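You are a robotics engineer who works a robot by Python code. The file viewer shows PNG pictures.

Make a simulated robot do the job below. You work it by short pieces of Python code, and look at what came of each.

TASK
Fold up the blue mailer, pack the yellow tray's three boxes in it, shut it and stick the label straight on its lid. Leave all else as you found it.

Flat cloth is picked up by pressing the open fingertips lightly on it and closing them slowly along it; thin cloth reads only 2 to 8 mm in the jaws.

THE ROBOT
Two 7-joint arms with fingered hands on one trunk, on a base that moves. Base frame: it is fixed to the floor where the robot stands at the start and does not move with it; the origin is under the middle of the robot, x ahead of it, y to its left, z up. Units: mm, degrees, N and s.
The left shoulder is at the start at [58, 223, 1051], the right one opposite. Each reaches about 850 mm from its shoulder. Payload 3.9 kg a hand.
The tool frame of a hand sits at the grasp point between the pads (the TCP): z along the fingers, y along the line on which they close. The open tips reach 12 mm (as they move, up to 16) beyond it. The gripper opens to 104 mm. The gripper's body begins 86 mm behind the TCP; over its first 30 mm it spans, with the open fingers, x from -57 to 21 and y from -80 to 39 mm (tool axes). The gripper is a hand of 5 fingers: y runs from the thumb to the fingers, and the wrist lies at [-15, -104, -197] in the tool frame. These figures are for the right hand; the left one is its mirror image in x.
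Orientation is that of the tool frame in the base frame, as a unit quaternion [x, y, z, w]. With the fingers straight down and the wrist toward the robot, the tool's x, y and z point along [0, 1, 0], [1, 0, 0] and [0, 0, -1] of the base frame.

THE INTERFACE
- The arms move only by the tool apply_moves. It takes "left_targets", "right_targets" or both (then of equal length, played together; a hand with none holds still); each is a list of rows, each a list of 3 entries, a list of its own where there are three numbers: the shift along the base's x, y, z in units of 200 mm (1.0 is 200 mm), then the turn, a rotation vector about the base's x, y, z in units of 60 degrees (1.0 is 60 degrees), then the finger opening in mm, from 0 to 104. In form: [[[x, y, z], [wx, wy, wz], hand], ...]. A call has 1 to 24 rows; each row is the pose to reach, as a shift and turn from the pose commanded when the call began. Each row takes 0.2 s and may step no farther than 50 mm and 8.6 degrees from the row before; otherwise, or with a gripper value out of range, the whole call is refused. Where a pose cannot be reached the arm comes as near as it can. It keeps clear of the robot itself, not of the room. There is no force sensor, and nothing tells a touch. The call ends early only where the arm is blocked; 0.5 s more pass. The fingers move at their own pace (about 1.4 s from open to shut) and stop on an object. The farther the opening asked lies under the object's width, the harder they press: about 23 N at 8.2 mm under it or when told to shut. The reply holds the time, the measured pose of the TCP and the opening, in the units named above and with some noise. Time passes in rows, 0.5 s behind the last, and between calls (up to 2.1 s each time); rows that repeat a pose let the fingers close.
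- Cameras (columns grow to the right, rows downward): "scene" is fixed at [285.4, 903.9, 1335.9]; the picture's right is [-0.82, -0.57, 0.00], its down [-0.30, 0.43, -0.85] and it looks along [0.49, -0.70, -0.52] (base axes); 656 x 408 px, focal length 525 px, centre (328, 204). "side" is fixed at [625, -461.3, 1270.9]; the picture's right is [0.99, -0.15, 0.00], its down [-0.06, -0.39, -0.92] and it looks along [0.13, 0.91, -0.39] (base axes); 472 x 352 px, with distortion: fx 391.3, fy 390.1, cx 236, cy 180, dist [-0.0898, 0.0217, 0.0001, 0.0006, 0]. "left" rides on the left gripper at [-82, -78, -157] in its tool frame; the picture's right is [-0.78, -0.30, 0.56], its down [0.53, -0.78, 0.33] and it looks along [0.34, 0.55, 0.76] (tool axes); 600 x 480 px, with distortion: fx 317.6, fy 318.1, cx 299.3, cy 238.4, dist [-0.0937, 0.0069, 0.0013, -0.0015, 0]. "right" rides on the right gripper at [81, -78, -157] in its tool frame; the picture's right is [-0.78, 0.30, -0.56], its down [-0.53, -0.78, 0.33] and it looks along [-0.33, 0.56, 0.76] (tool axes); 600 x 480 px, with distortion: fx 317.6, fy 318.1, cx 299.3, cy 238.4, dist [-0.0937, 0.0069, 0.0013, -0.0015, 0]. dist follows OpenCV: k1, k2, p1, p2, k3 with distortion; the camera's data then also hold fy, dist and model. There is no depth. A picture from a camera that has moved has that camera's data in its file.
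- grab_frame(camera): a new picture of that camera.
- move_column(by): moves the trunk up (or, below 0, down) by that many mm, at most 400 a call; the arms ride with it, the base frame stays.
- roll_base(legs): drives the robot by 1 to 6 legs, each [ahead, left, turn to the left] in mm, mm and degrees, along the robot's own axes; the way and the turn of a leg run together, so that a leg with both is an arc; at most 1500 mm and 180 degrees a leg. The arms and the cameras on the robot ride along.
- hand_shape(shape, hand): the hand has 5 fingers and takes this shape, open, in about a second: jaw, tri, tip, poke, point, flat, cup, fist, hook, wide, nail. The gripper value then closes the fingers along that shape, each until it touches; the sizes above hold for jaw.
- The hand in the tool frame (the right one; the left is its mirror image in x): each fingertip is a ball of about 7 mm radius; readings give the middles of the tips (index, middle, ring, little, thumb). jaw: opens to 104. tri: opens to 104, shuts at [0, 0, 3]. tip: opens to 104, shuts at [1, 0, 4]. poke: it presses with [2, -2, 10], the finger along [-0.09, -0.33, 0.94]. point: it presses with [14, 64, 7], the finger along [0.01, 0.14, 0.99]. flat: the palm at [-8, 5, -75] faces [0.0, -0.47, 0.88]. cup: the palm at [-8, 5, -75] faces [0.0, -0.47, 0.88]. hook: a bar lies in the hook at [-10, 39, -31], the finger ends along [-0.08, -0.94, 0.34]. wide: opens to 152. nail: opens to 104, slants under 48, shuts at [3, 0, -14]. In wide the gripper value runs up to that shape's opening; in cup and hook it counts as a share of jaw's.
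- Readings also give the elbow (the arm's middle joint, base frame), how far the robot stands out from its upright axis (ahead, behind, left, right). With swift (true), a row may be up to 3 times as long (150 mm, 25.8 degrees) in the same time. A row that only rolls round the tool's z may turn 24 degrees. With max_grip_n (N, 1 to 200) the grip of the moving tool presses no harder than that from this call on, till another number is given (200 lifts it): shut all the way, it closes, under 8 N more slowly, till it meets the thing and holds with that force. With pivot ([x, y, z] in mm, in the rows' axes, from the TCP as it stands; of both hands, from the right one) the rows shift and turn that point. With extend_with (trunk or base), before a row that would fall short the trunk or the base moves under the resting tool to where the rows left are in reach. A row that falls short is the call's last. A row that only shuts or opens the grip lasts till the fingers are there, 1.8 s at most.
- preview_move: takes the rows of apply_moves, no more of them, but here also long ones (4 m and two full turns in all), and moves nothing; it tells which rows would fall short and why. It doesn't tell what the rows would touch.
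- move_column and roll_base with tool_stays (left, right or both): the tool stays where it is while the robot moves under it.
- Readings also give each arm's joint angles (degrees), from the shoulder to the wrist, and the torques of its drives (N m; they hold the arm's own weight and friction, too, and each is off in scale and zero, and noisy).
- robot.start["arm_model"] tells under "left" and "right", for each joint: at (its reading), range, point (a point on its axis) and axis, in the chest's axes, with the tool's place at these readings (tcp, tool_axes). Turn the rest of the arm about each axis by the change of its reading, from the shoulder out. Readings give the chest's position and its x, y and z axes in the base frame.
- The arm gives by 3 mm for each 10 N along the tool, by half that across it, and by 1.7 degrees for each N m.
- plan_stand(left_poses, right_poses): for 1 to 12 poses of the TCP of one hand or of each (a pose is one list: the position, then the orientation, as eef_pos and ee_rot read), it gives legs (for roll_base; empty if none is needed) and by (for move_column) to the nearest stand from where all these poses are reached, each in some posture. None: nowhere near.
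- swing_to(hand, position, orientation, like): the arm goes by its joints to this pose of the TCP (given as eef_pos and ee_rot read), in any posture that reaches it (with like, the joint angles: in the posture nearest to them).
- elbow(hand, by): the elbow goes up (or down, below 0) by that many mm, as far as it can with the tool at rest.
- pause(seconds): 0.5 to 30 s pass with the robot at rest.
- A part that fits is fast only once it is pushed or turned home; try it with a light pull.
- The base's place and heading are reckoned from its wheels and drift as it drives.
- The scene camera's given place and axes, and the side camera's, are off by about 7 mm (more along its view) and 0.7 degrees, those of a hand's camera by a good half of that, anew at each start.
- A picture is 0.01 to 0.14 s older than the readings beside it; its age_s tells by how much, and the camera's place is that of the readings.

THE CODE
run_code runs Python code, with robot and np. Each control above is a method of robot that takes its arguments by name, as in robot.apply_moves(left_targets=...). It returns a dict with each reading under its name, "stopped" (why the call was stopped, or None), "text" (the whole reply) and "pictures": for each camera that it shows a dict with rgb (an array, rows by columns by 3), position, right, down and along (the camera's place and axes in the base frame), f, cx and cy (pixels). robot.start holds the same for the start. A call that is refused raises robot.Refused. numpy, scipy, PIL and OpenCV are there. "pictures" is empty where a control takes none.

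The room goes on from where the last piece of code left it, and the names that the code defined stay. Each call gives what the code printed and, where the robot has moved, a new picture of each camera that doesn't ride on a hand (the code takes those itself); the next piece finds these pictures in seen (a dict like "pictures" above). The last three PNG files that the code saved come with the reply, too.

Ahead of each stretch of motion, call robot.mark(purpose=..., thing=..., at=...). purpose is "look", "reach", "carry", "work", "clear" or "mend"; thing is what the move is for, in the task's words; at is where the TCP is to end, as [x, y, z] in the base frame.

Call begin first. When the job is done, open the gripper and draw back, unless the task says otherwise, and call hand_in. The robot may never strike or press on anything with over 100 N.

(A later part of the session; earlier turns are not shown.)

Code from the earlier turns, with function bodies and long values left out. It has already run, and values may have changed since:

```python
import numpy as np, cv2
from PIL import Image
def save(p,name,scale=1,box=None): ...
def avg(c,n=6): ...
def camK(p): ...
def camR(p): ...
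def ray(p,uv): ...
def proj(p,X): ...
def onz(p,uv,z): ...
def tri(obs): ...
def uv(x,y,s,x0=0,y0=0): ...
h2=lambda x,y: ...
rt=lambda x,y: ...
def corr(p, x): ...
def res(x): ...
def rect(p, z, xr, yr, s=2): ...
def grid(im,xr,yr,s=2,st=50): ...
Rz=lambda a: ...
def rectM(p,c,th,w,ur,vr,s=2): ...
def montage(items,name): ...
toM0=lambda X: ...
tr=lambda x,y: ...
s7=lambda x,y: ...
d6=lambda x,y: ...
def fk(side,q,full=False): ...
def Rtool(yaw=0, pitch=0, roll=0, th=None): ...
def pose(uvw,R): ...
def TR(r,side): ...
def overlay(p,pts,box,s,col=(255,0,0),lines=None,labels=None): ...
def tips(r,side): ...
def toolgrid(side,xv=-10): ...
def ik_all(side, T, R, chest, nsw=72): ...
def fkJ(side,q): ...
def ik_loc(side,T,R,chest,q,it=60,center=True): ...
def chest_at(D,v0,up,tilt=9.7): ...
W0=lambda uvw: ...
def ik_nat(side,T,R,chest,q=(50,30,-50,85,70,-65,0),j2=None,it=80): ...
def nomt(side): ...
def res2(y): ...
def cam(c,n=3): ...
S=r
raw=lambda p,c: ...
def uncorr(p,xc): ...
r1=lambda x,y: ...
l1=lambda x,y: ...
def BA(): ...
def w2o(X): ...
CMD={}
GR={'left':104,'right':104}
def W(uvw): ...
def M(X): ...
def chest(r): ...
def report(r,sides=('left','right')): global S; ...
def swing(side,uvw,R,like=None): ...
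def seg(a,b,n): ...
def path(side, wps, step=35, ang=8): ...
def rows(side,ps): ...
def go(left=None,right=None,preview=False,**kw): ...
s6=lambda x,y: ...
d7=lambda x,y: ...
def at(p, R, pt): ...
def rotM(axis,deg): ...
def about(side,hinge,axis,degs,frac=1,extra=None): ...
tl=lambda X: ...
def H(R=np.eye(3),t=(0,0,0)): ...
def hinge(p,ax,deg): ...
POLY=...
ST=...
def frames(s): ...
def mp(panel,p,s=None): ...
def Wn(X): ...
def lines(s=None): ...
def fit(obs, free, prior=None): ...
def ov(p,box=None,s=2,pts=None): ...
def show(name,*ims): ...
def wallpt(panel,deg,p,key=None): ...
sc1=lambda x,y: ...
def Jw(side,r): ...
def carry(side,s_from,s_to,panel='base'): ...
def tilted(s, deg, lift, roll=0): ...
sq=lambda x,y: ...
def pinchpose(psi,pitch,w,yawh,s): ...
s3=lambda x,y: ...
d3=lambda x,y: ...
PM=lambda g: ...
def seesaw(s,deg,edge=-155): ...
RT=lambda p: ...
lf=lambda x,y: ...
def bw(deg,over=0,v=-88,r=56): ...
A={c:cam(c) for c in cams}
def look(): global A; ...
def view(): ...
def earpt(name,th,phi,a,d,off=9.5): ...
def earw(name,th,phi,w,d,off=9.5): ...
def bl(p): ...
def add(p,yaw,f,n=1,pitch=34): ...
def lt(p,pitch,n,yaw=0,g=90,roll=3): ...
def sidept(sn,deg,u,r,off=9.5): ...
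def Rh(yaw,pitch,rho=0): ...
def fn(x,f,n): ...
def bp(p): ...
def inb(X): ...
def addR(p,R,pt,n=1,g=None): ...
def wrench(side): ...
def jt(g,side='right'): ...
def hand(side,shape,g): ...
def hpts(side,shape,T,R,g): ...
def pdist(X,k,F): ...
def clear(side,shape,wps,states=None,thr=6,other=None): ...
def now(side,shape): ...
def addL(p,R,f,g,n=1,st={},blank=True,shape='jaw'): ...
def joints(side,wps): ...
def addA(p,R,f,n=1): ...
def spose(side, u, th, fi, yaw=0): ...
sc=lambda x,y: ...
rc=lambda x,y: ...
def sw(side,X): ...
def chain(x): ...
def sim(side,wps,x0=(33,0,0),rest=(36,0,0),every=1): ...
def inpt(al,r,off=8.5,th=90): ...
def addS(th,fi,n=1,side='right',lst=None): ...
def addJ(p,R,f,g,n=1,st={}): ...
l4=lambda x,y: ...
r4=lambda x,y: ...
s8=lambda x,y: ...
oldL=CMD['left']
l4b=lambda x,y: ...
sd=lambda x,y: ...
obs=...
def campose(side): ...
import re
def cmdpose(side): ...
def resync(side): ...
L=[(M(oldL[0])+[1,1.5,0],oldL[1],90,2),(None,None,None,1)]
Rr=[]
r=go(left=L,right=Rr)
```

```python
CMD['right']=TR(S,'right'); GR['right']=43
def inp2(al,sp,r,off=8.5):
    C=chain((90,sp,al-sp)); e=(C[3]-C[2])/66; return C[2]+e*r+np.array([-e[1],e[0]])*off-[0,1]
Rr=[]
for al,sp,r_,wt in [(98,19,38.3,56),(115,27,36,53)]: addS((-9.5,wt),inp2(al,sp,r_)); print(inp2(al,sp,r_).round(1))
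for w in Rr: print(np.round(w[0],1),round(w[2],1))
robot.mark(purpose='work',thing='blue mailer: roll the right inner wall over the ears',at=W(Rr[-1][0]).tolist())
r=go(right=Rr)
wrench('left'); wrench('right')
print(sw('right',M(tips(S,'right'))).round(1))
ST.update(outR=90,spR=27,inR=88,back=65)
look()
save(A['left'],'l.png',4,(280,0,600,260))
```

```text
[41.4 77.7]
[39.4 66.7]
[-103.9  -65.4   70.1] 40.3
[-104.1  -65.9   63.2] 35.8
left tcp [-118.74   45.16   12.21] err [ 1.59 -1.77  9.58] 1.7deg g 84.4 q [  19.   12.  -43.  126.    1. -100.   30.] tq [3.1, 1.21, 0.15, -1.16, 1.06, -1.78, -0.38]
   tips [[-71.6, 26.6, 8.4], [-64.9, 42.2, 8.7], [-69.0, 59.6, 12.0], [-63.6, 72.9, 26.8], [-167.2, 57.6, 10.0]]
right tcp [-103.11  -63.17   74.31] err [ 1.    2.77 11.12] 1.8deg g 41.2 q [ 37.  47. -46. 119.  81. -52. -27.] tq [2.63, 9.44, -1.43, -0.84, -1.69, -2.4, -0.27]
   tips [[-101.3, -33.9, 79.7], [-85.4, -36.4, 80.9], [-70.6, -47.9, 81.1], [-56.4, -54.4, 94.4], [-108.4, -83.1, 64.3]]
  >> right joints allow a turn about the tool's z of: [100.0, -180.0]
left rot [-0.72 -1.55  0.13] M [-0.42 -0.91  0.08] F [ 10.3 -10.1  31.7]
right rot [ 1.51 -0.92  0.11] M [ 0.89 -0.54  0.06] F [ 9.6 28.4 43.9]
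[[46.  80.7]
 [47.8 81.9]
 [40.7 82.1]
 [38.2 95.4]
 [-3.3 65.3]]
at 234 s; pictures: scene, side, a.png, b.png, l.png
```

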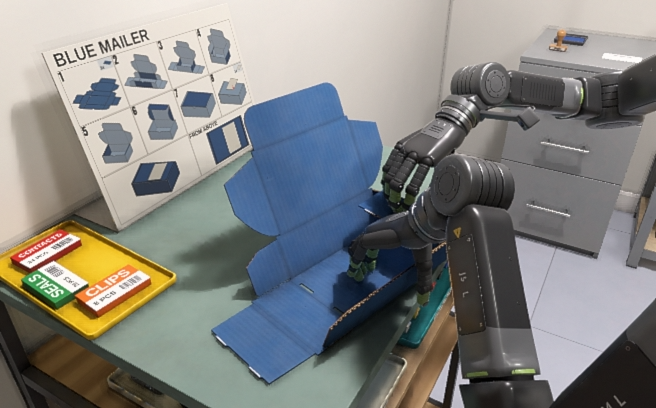

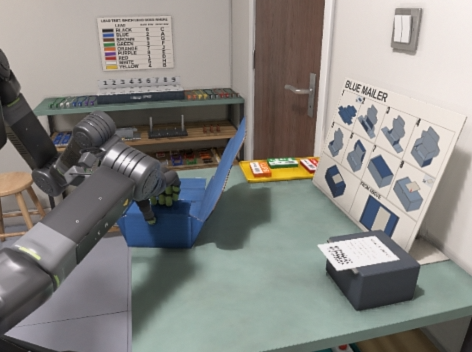

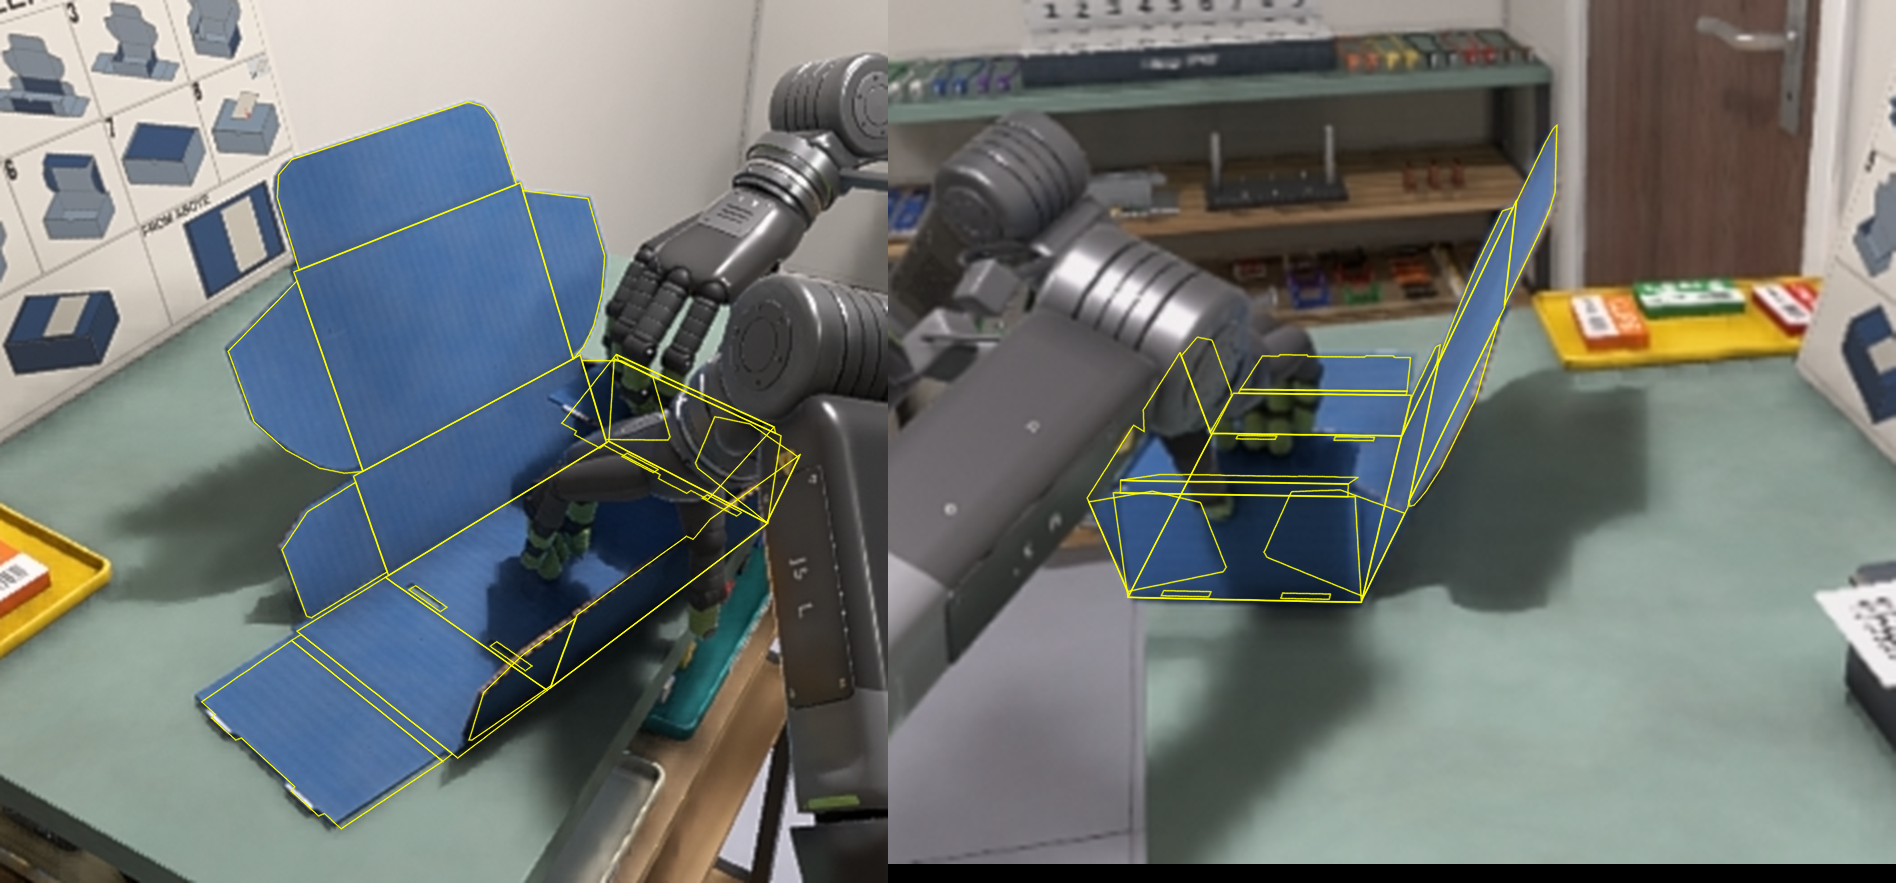

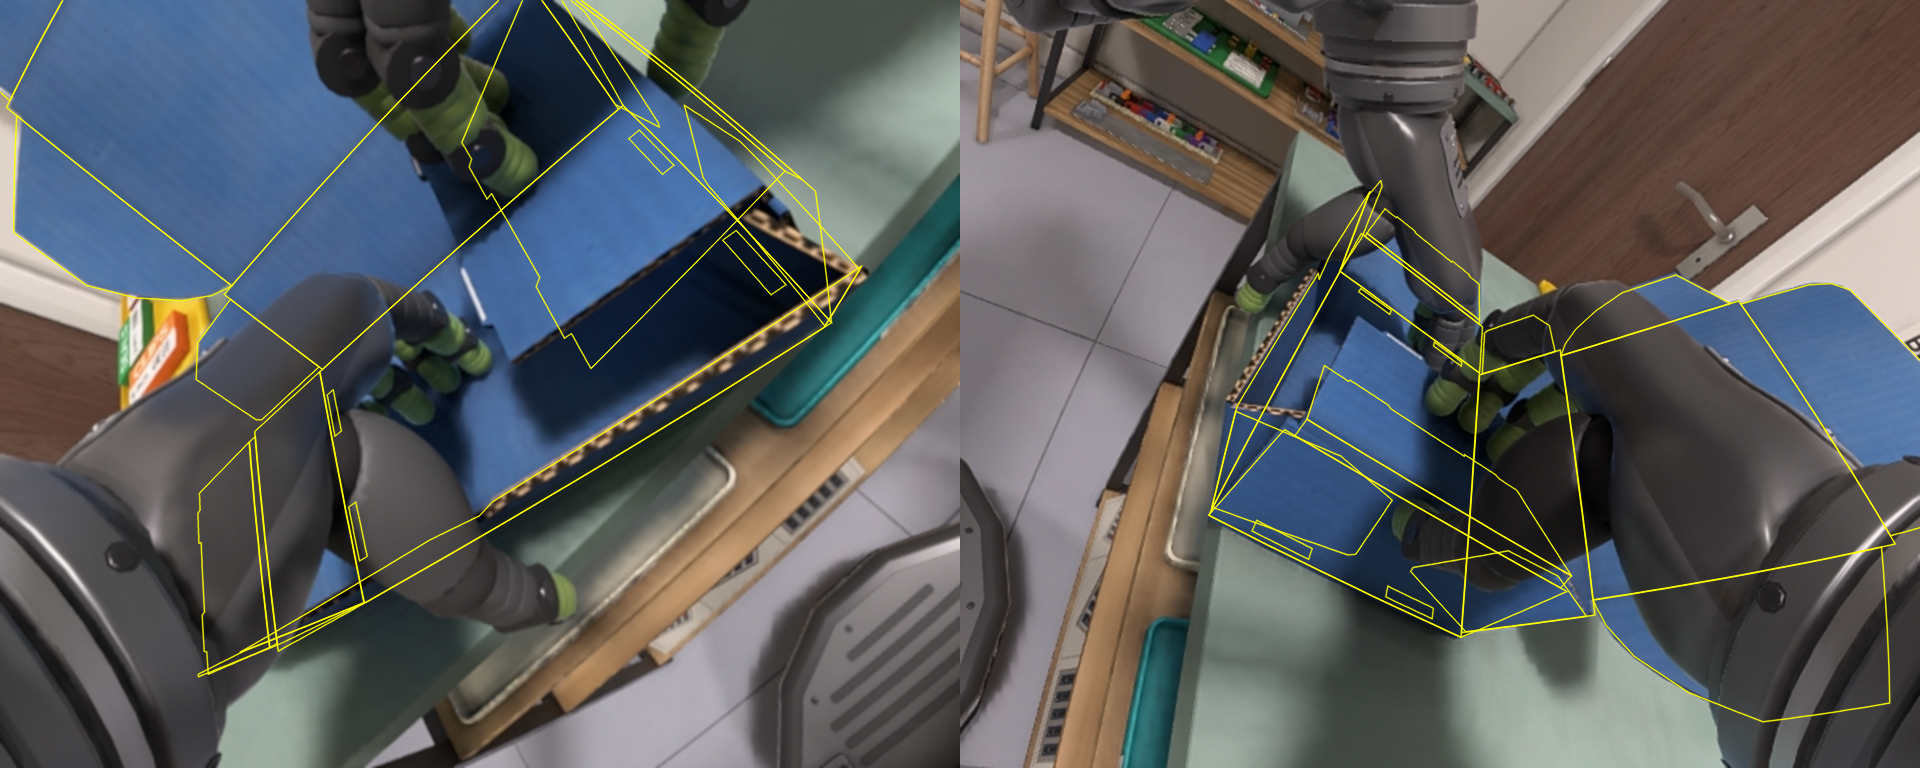

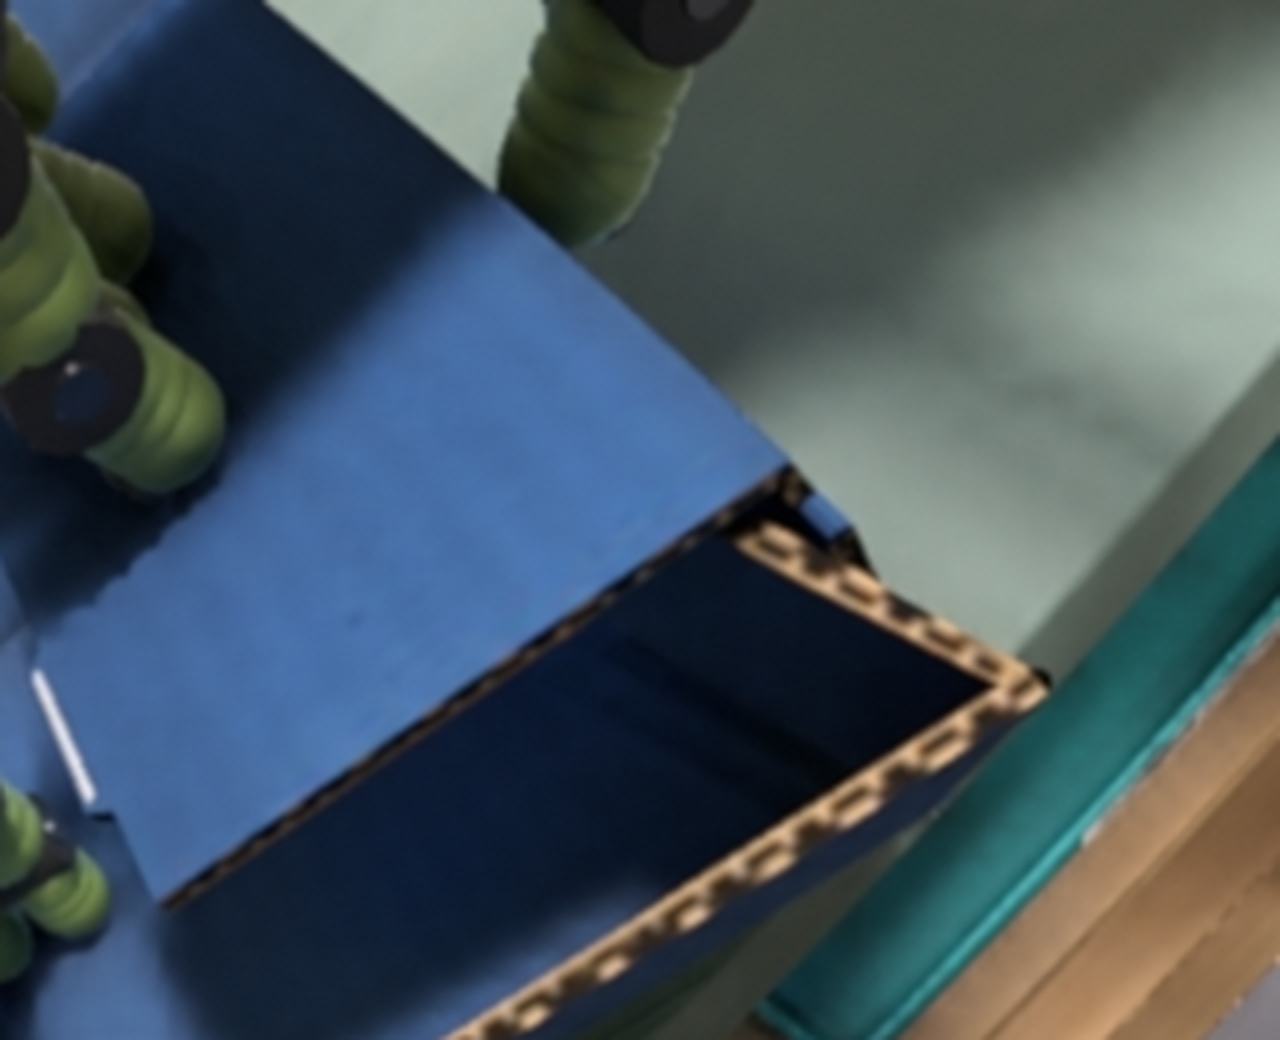

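```python
save(A['right'],'r.png',4,(100,150,460,450))
save(A['side'],'s.png',10,(110,150,230,260))
save(A['scene'],'t.png',12,(330,160,430,250))
print(S['right_fingertips'])
```

```text
[[5.9, 28.9, 4.1], [-10.1, 30.9, 3.7], [-27.4, 24.1, 1.3], [-42.9, 26.0, -11.9], [0.0, -22.8, 2.8]]
at 234 s; pictures: r.png, s.png, t.png
```

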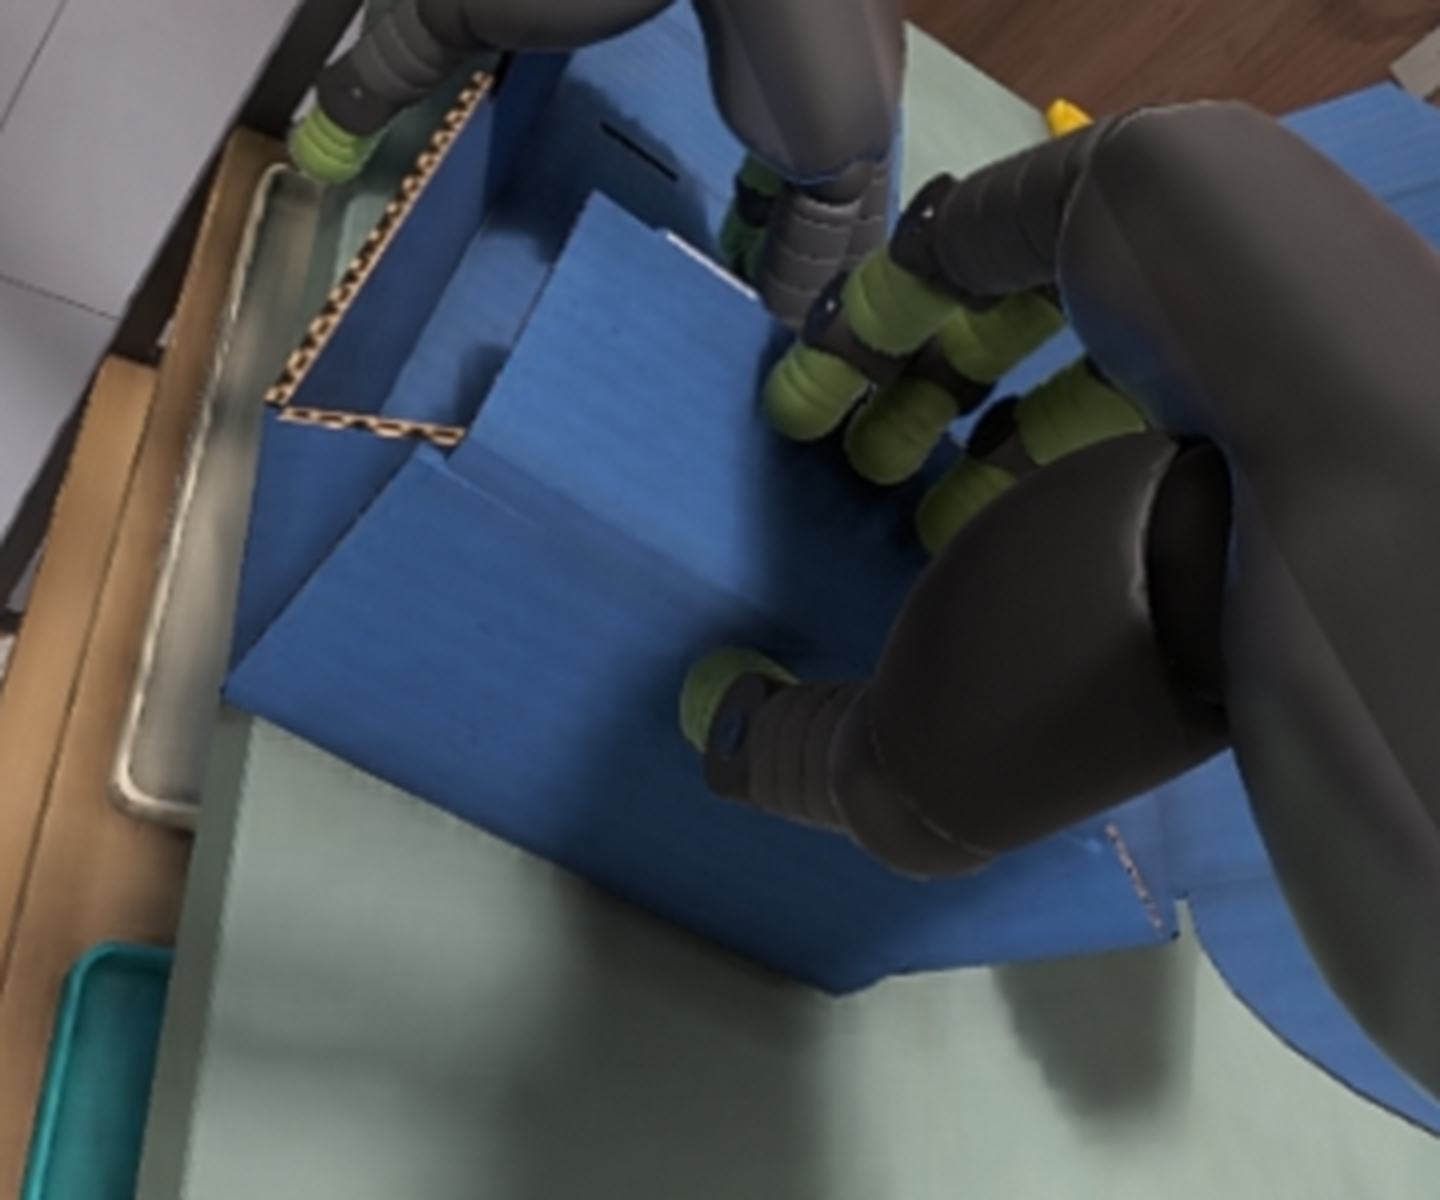

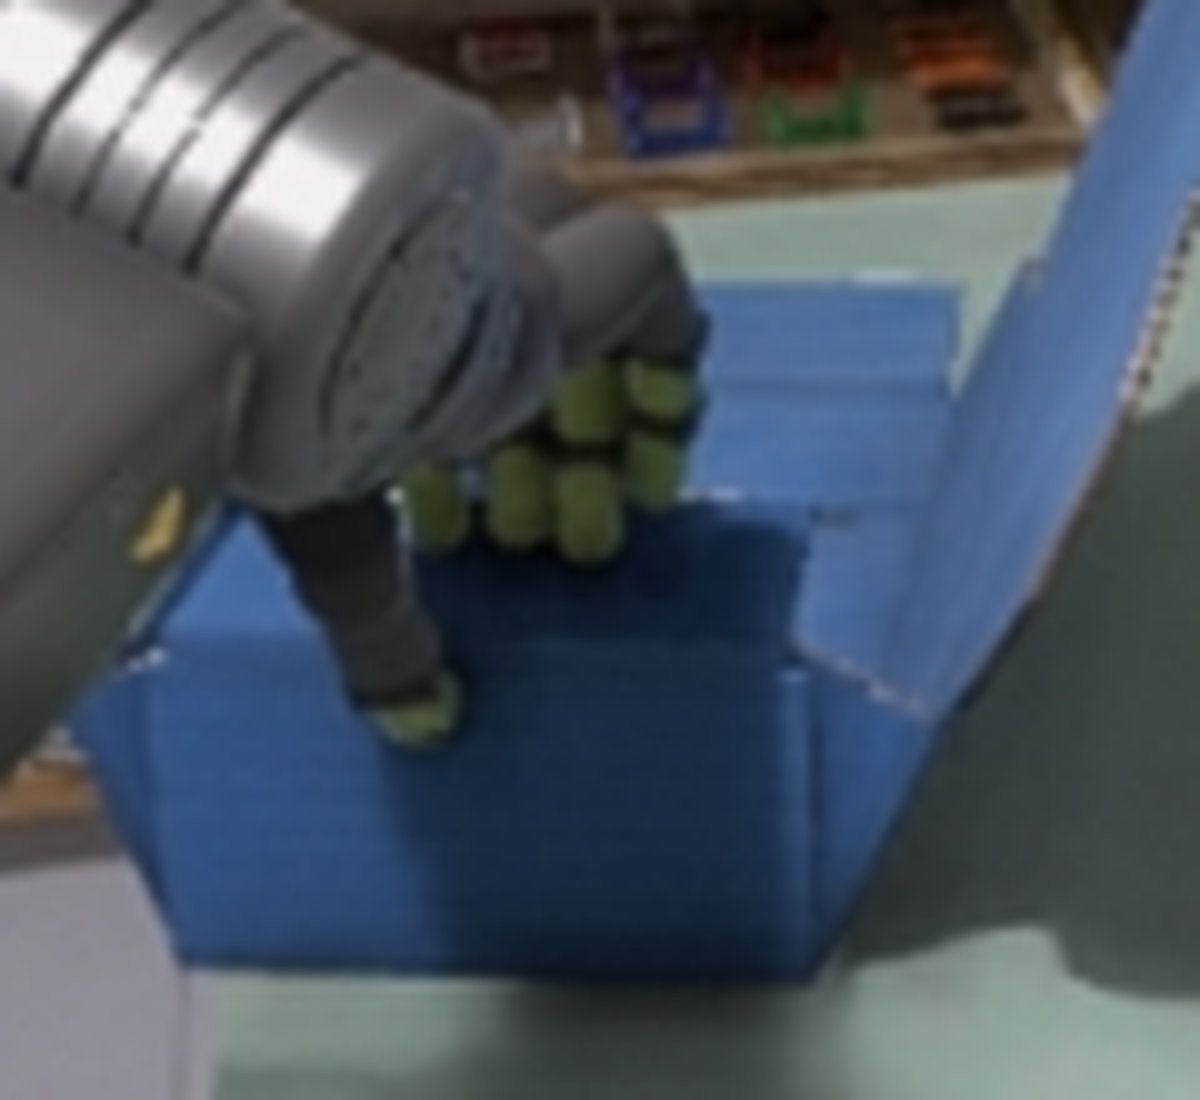

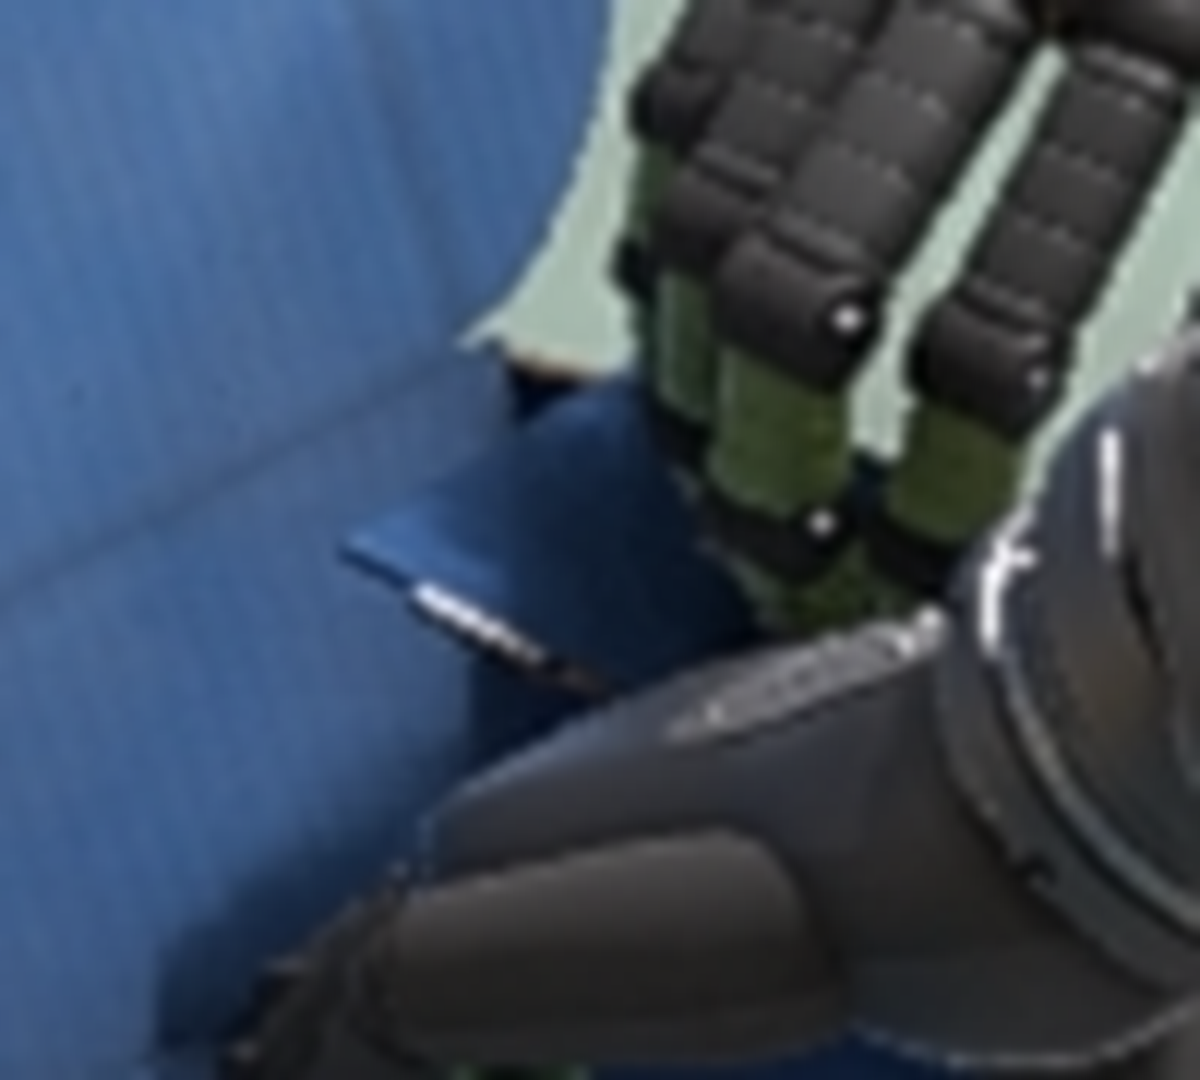

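```python
s12=lambda x,y:np.array(uv(x,y,12,330,160))
obs=[(A['left'],l4b(160,902),'inR',(-60,-248,-2)),(A['left'],l4b(790,465),'inR',(-64,-183,-2)),(A['left'],l4b(850,528),'outR',(-68,-176,-2)),
(A['right'],r4(597,190),'inR',(-60,-248,-2)),(A['right'],r4(420,445),'outR',(-68,-176,-2)),(A['right'],r4(222,692),'outR',(-68,-107,-2)),(A['right'],r4(838,998),'outR',(68,-107,-2)),(A['right'],r4(1103,850),'outR',(68,-176,-2)),
(A['right'],r4(1180,938),'back',(135.5,-104.5,-2)),(A['right'],r4(265,402),'front',(-134,-104.5,-2)),(A['left'],l4b(1048,692),'front',(-134,-104.5,-2)),
(A['side'],sd(812,510),'inR',(60,-248,-2)),(A['side'],sd(180,965),'outR',(-68,-107,-2)),(A['side'],sd(812,982),'outR',(68,-107,-2)),(A['side'],sd(810,677),'outR',(68,-176,-2)),(A['side'],sd(938,720),'back',(135.5,-104.5,-2)),(A['side'],sd(960,287),'inL',(60,248,0)),(A['scene'],s12(340,548),'inR',(60,-248,-1))]
ST.update(outR=95,spR=10,inR=75)
fit(obs,['u','v','yaw','outR','spR','inR','front','back'])
print(chain((ST['outR'],ST['spR'],ST['inR'])).round(1))
from PIL import ImageDraw
def zoom(c,box,s,name,lines):
    p=A[c]; im=Image.fromarray(p['rgb']).crop(box); im=im.resize((im.width*s,im.height*s),Image.BICUBIC); d=ImageDraw.Draw(im)
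    for X,col in lines:
        q=(proj(p,np.array([W(x) for x in X]))-[box[0],box[1]]+.5)*s-.5; d.line([tuple(a) for a in q],fill=col,width=1)
    if name: im.save(name)
    return im
ls=[]
for phi,col in ((90,'lime'),(100,'yellow'),(110,'orange'),(120,'red')):
    s_=dict(ST,earRB=phi); ls.append(([mp('earRB',(a,b,-1),s_) for a,b in ((131.5,-104.5),(129.5,-142.5),(116.5,-166.7))],col))
for k in ('outR','spR','inR'): ls.append(([mp(k,(a,b,-1)) for a,b in list(POLY[k])+[POLY[k][0]]],'white'))
zoom('right',(340,320,420,410),12,'r.png',ls); zoom('side',(175,200,215,235),28,'s.png',ls); zoom('scene',(355,175,405,215),24,'t.png',ls)
```

```text
{'u': -71.9, 'v': 21.3, 'yaw': -15.7, 'outR': 96.3, 'spR': -8.2, 'inR': 96.1, 'front': 75.5, 'back': 67.2} res [[-0.5, 0.9], [-0.7, -2.8], [1.3, 0.9], [0.5, 0.8], [0.4, -1.3], [-1.9, 0.1], [2.9, 1.1], [2.1, -0.3], [1.1, -0.2], [2.4, 0.4], [0.4, 1.0], [-0.7, -0.9], [-1.9, -0.3], [-0.2, -0.4], [-1.2, -1.0], [-0.1, -1.0], [-0.3, 0.6], [2.0, 0.4]]
[[ 0.   0. ]
 [ 7.6 68.6]
 [ 7.4 75.6]
 [73.2 70.7]]
at 234 s; pictures: r.png, s.png, t.png
```

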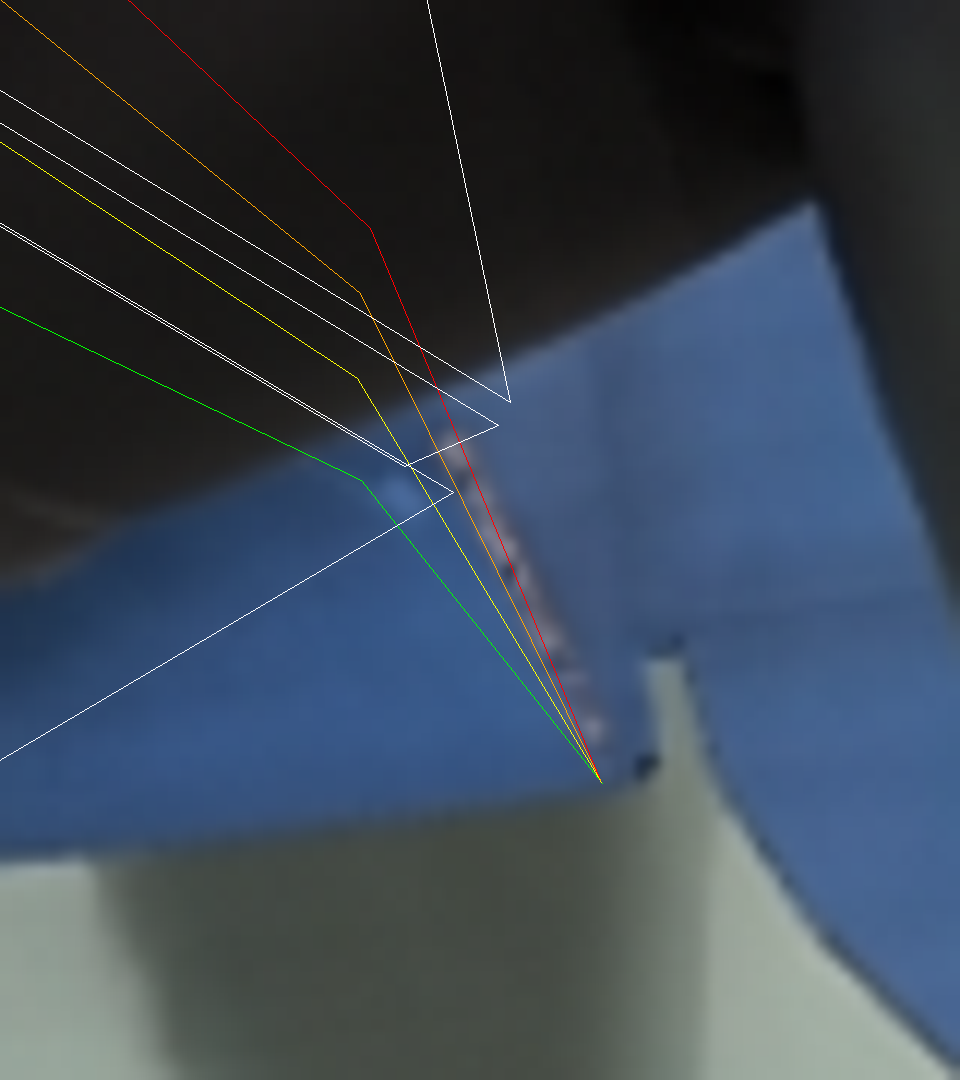

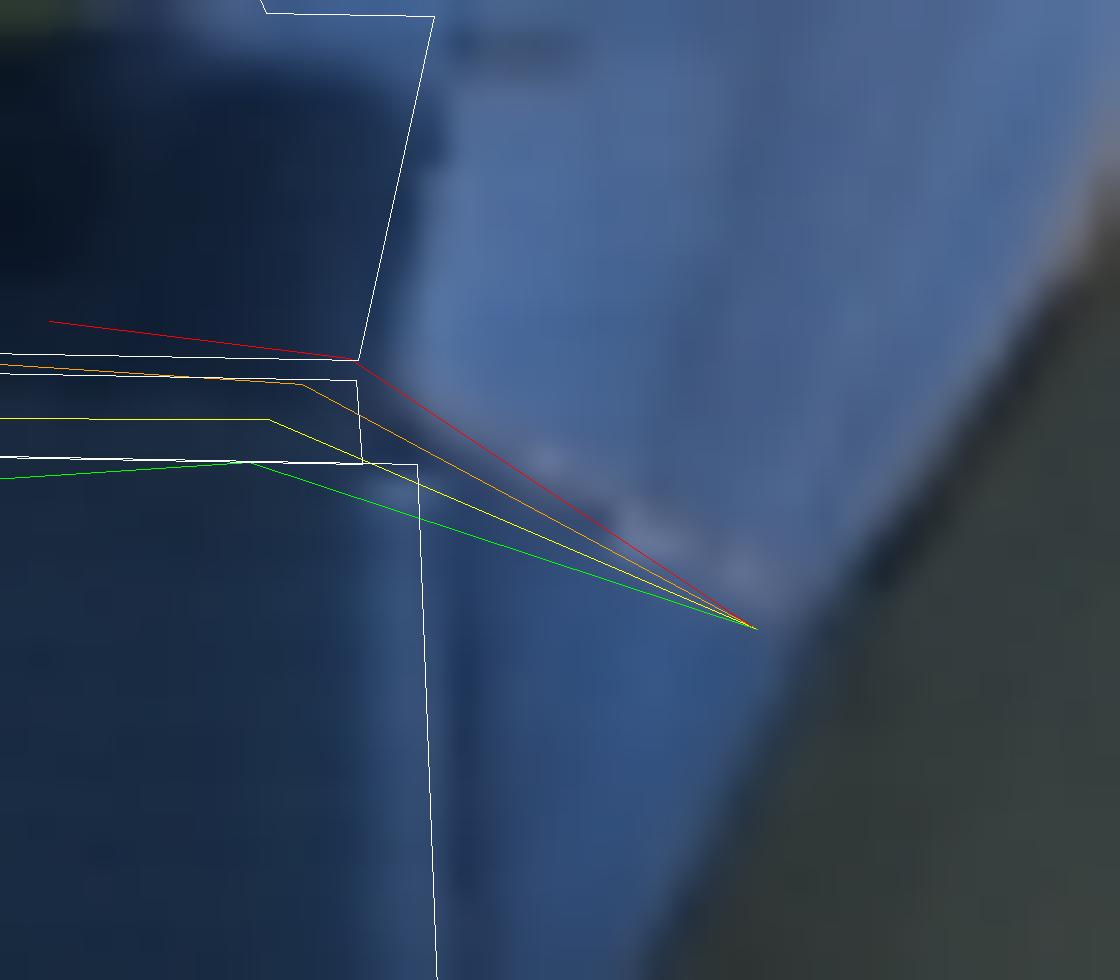

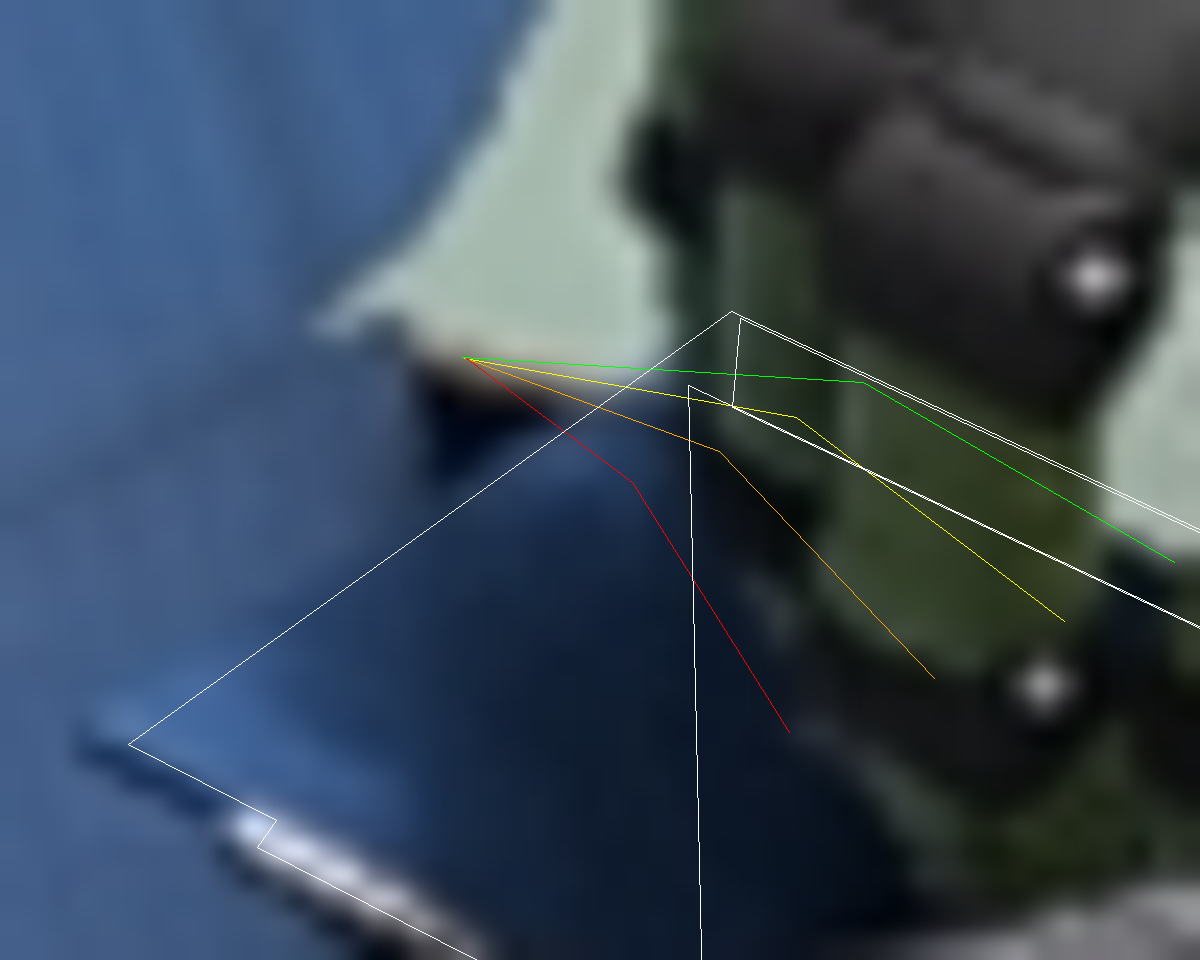

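```python
import linecache
ks=[k for k in linecache.cache if not k.startswith('/')]
print(len(ks),ks[:3],ks[-3:])
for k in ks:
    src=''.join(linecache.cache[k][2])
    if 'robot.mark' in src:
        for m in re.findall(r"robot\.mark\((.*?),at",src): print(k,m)
```

```text
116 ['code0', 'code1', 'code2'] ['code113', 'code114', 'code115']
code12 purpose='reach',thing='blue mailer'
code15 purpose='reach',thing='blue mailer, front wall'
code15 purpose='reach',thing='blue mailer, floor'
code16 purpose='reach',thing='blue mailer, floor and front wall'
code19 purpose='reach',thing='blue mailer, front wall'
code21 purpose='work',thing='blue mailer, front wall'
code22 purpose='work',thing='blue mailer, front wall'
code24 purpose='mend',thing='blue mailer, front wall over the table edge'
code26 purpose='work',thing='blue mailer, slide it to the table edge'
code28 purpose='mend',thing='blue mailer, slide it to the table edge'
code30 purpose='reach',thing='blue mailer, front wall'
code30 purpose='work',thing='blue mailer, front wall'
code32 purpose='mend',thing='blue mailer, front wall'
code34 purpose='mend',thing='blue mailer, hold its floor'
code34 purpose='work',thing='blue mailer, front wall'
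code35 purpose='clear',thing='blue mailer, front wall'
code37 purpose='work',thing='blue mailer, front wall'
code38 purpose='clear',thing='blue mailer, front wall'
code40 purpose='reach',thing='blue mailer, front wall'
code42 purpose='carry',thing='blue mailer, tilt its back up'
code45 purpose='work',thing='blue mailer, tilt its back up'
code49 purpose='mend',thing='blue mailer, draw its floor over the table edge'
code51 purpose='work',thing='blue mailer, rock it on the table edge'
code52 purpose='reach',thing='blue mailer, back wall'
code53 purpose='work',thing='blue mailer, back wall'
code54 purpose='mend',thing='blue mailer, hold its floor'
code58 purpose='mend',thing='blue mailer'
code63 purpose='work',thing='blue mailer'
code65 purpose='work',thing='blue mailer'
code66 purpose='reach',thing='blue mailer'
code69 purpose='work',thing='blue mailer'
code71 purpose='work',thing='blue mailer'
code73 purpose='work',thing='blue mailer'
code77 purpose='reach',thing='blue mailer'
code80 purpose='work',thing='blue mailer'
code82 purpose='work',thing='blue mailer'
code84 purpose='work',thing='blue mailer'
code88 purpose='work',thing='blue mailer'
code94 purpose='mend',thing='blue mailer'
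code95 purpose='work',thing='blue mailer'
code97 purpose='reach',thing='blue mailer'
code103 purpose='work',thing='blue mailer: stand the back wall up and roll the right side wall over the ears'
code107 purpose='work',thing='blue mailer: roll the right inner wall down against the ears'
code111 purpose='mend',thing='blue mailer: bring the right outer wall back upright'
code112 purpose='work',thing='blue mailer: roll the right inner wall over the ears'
at 234 s; pictures: none, as the robot has not moved
```

```python
ST.update(earRB=106,earRF=108); yB=ST['yaw']
print('left now', inb(M(TR(S,'left')[0])).round(1), inb(M(tips(S,'left'))).round(1).tolist())
Q,P=cmdpose('left'); T,R=CMD['left']; print('left cmd offset',(Q-(P@R.T+T)).round(1).tolist())
Q,P=cmdpose('right'); T,R=CMD['right']; print('right cmd offset',(Q-(P@R.T+T)).round(1).tolist())
L=[];SS=[]
def addT(p,R,g,n=1,st={}): L.append((bp(p),R,g,n)); SS.append(st)
f0=dict(front=73)
addT([-52,20,48],Rh(yB-4,-2,1),90,1,f0); addT([-47,42,84],Rh(yB-4,0,0),84,1,f0); addT([-10,120,88],Rh(yB-4,3,-3),60,2,f0); addT([30,175,70],Rh(yB-4,6,-6),50,2,f0)
addL([98,182,42],Rh(yB-4,8,-8),0,44,1,f0); addL([98,160,40],Rh(yB-4,8,-8),0,44,1,f0)
na=len(L)
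for ph,d,w,yaw,p,ov_ in[(14,51,40,-4,8,0),(45,50,41,-4,8,0),(76,49,42,-6,8,0),(105,47,43,-12,10,0),(124,46,42,-17,12,0),(138,46,41,-20,14,0)]:
    addL(earw('earLB',67,ph,w,d,9-ov_),Rh(yB+yaw,p,-8),0,44,1,dict(front=73,earLB=ph,end=1),blank=False)
nb=len(L)
addL(earw('earLB',67,100,48,48,11),Rh(yB-12,10,-5),0,44,1,dict(front=73,earLB=100,end=1),blank=False)
addL([34,139,66],Rh(yB-2,7,-2),0,46,2,dict(front=73,earLB=70,end=1))
addT([-12,126,90],Rh(yB+6,5,1),54,1,dict(front=73,earLB=70))
addT([-22,108,94],Rh(yB+14,4,3),62,1,dict(front=73,earLB=70))
clear('left','jaw',L,SS,thr=8,other=now('right','jaw')); joints('left',L)
go(left=L,preview=True)
```

```text
left now [[-51.6  10.3  12.2]] [[-1.1, 5.1, 8.4], [1.1, 22.0, 8.7], [-7.6, 37.6, 12.0], [-6.0, 51.9, 26.8], [-101.6, 9.2, 10.0]]
left cmd offset [[0.1, -0.5, -0.8], [-1.3, 0.4, -0.2], [0.2, 0.5, 0.3], [-0.5, -0.1, -0.5], [-0.1, 0.5, 1.6]]
right cmd offset [[0.3, 0.6, -2.3], [1.3, -0.2, -2.3], [-0.4, -0.0, -1.6], [0.7, -0.2, -1.7], [0.5, -0.3, -2.3]]
0 wp 0 {'base': (4.8, 'm2'), 'front': (0.9, 't1'), 'table': (6.8, 'm2')}
1 wp 1 {'front': (4.9, 't2')}
2 wp 2 {}
3 wp 2 {}
4 wp 3 {}
5 wp 3 {}
6 wp 4 {}
7 wp 4 {'earLB': (4.6, 'i2')}
8 wp 5 {'earLB': (2.5, 'i2')}
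9 wp 6 {'earLB': (-1.3, 'i2')}
10 wp 7 {'earLB': (-0.8, 'i2')}
11 wp 8 {'earLB': (0.0, 'i2')}
12 wp 9 {'earLB': (-0.0, 'i2')}
13 wp 10 {'earLB': (-0.0, 'i2')}
14 wp 11 {'earLB': (-0.1, 'i2')}
15 wp 12 {'earLB': (-4.0, 'i2')}
16 wp 12 {'earLB': (2.0, 'i2')}
17 wp 13 {'earLB': (-6.2, 'i2')}
18 wp 13 {'earLB': (4.3, 'i2')}
19 wp 14 {'earLB': (2.1, 'i2')}
20 wp 14 {'earLB': (8.0, 'i2')}
21 wp 15 {}
0 [58, 35, -75, 129, 32, -89, 65] 0.0 [-233.  395.  195.]
1 [74, 42, -85, 132, 40, -81, 72] 0.0 [-222.  426.  268.]
2 [70, 49, -79, 129, 41, -74, 63] 0.0 [-251.  455.  264.]
3 [65, 54, -73, 125, 45, -67, 55] 0.0 [-277.  476.  260.]
4 [60, 55, -68, 120, 46, -61, 48] 0.0 [-291.  482.  249.]
5 [57, 56, -64, 114, 49, -55, 42] 0.0 [-300.  484.  241.]
6 [54, 53, -61, 108, 49, -52, 38] 0.0 [-297.  476.  226.]
7 [51, 51, -59, 103, 50, -49, 33] 0.0 [-293.  465.  212.]
8 [50, 48, -58, 104, 46, -52, 36] 0.0 [-288.  456.  201.]
9 [48, 50, -57, 108, 44, -53, 38] 0.0 [-299.  463.  201.]
10 [45, 53, -57, 114, 41, -54, 43] 0.0 [-314.  473.  201.]
11 [44, 53, -57, 119, 40, -55, 44] 0.0 [-318.  475.  199.]
12 [43, 52, -57, 119, 41, -52, 39] 0.0 [-316.  470.  194.]
13 [43, 51, -57, 117, 43, -48, 33] 0.0 [-315.  465.  188.]
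14 [42, 49, -56, 116, 45, -46, 29] 0.0 [-314.  460.  180.]
15 [41, 50, -55, 118, 42, -51, 33] 0.0 [-317.  464.  183.]
16 [43, 51, -55, 120, 39, -55, 38] 0.0 [-317.  468.  190.]
17 [46, 52, -57, 121, 37, -60, 44] 0.0 [-311.  472.  202.]
18 [51, 53, -61, 123, 36, -65, 50] 0.0 [-303.  476.  218.]
19 [58, 52, -68, 126, 35, -72, 58] 0.0 [-285.  471.  234.]
20 [67, 51, -76, 128, 35, -78, 67] 0.0 [-264.  464.  258.]
21 [79, 45, -89, 130, 36, -88, 83] 0.0 [-227.  439.  291.]
22 rows: every row is in reach
left fingertips at the last pose, as now bent (base frame): [[643.0, 446.0, 916.0], [643.0, 463.0, 917.0], [634.0, 478.0, 921.0], [634.0, 493.0, 934.0], [542.0, 446.0, 912.0]]
at 234 s; pictures: scene, side
```

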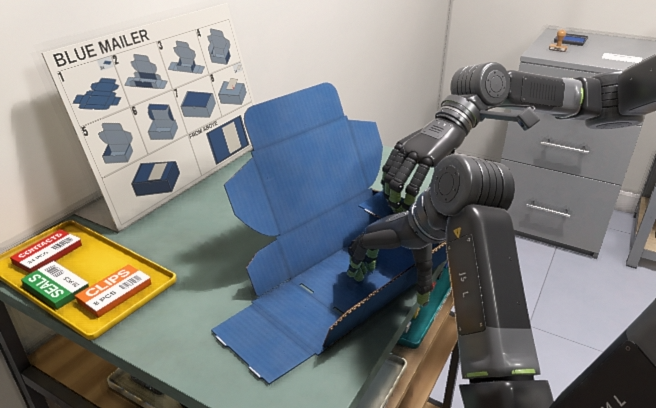

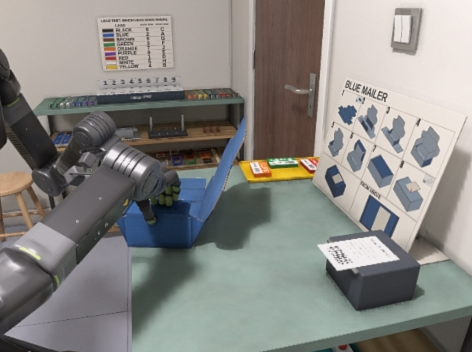

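```python
T,R=CMD['right']; CMD['right']=(T-[0,0,2.0],R)
Rr=[(M(CMD['right'][0])+[0.5,1.5,5],None,None,1)]
robot.mark(purpose='work',thing='blue mailer: fold the left back ear',at=W(L[-1][0]).tolist())
r=go(left=L,right=Rr)
wrench('left'); wrench('right')
ST.update(earLB=70,front=73)
look()
```

```text
left tcp [-62.87 131.72  94.51] err [1.01 0.47 0.51] 1.1deg g 60.2 q [  27.   14.  -28.  130.    4. -110.   28.] tq [12.31, -0.52, 2.41, 3.95, -0.27, 0.83, -0.26]
   tips [[-24.9, 123.5, 92.5], [-24.7, 141.2, 93.0], [-24.3, 158.0, 98.5], [-20.6, 171.8, 110.9], [-100.5, 132.9, 90.0]]
right tcp [-102.17  -61.64   75.41] err [1.43 2.79 9.22] 1.4deg g 40.3 q [ 38.  47. -46. 119.  80. -53. -26.] tq [4.57, 8.31, 0.29, 0.49, -1.5, -1.42, -0.15]
   tips [[-100.9, -34.0, 80.9], [-83.8, -35.3, 81.7], [-70.9, -48.3, 81.4], [-56.2, -53.3, 94.5], [-107.9, -81.4, 65.8]]
  >> left joints allow a turn about the tool's z of: [240.0, -10.0]
  >> right joints allow a turn about the tool's z of: [100.0, -180.0]
left rot [ 0.12  1.08 -0.24] M [ 0.07  0.63 -0.14] F [6.8 3.2 2. ]
right rot [ 1.19 -0.64  0.15] M [ 0.7  -0.38  0.09] F [11.8 26.5 36.9]
at 240 s; pictures: scene, side, a.png, b.png
```

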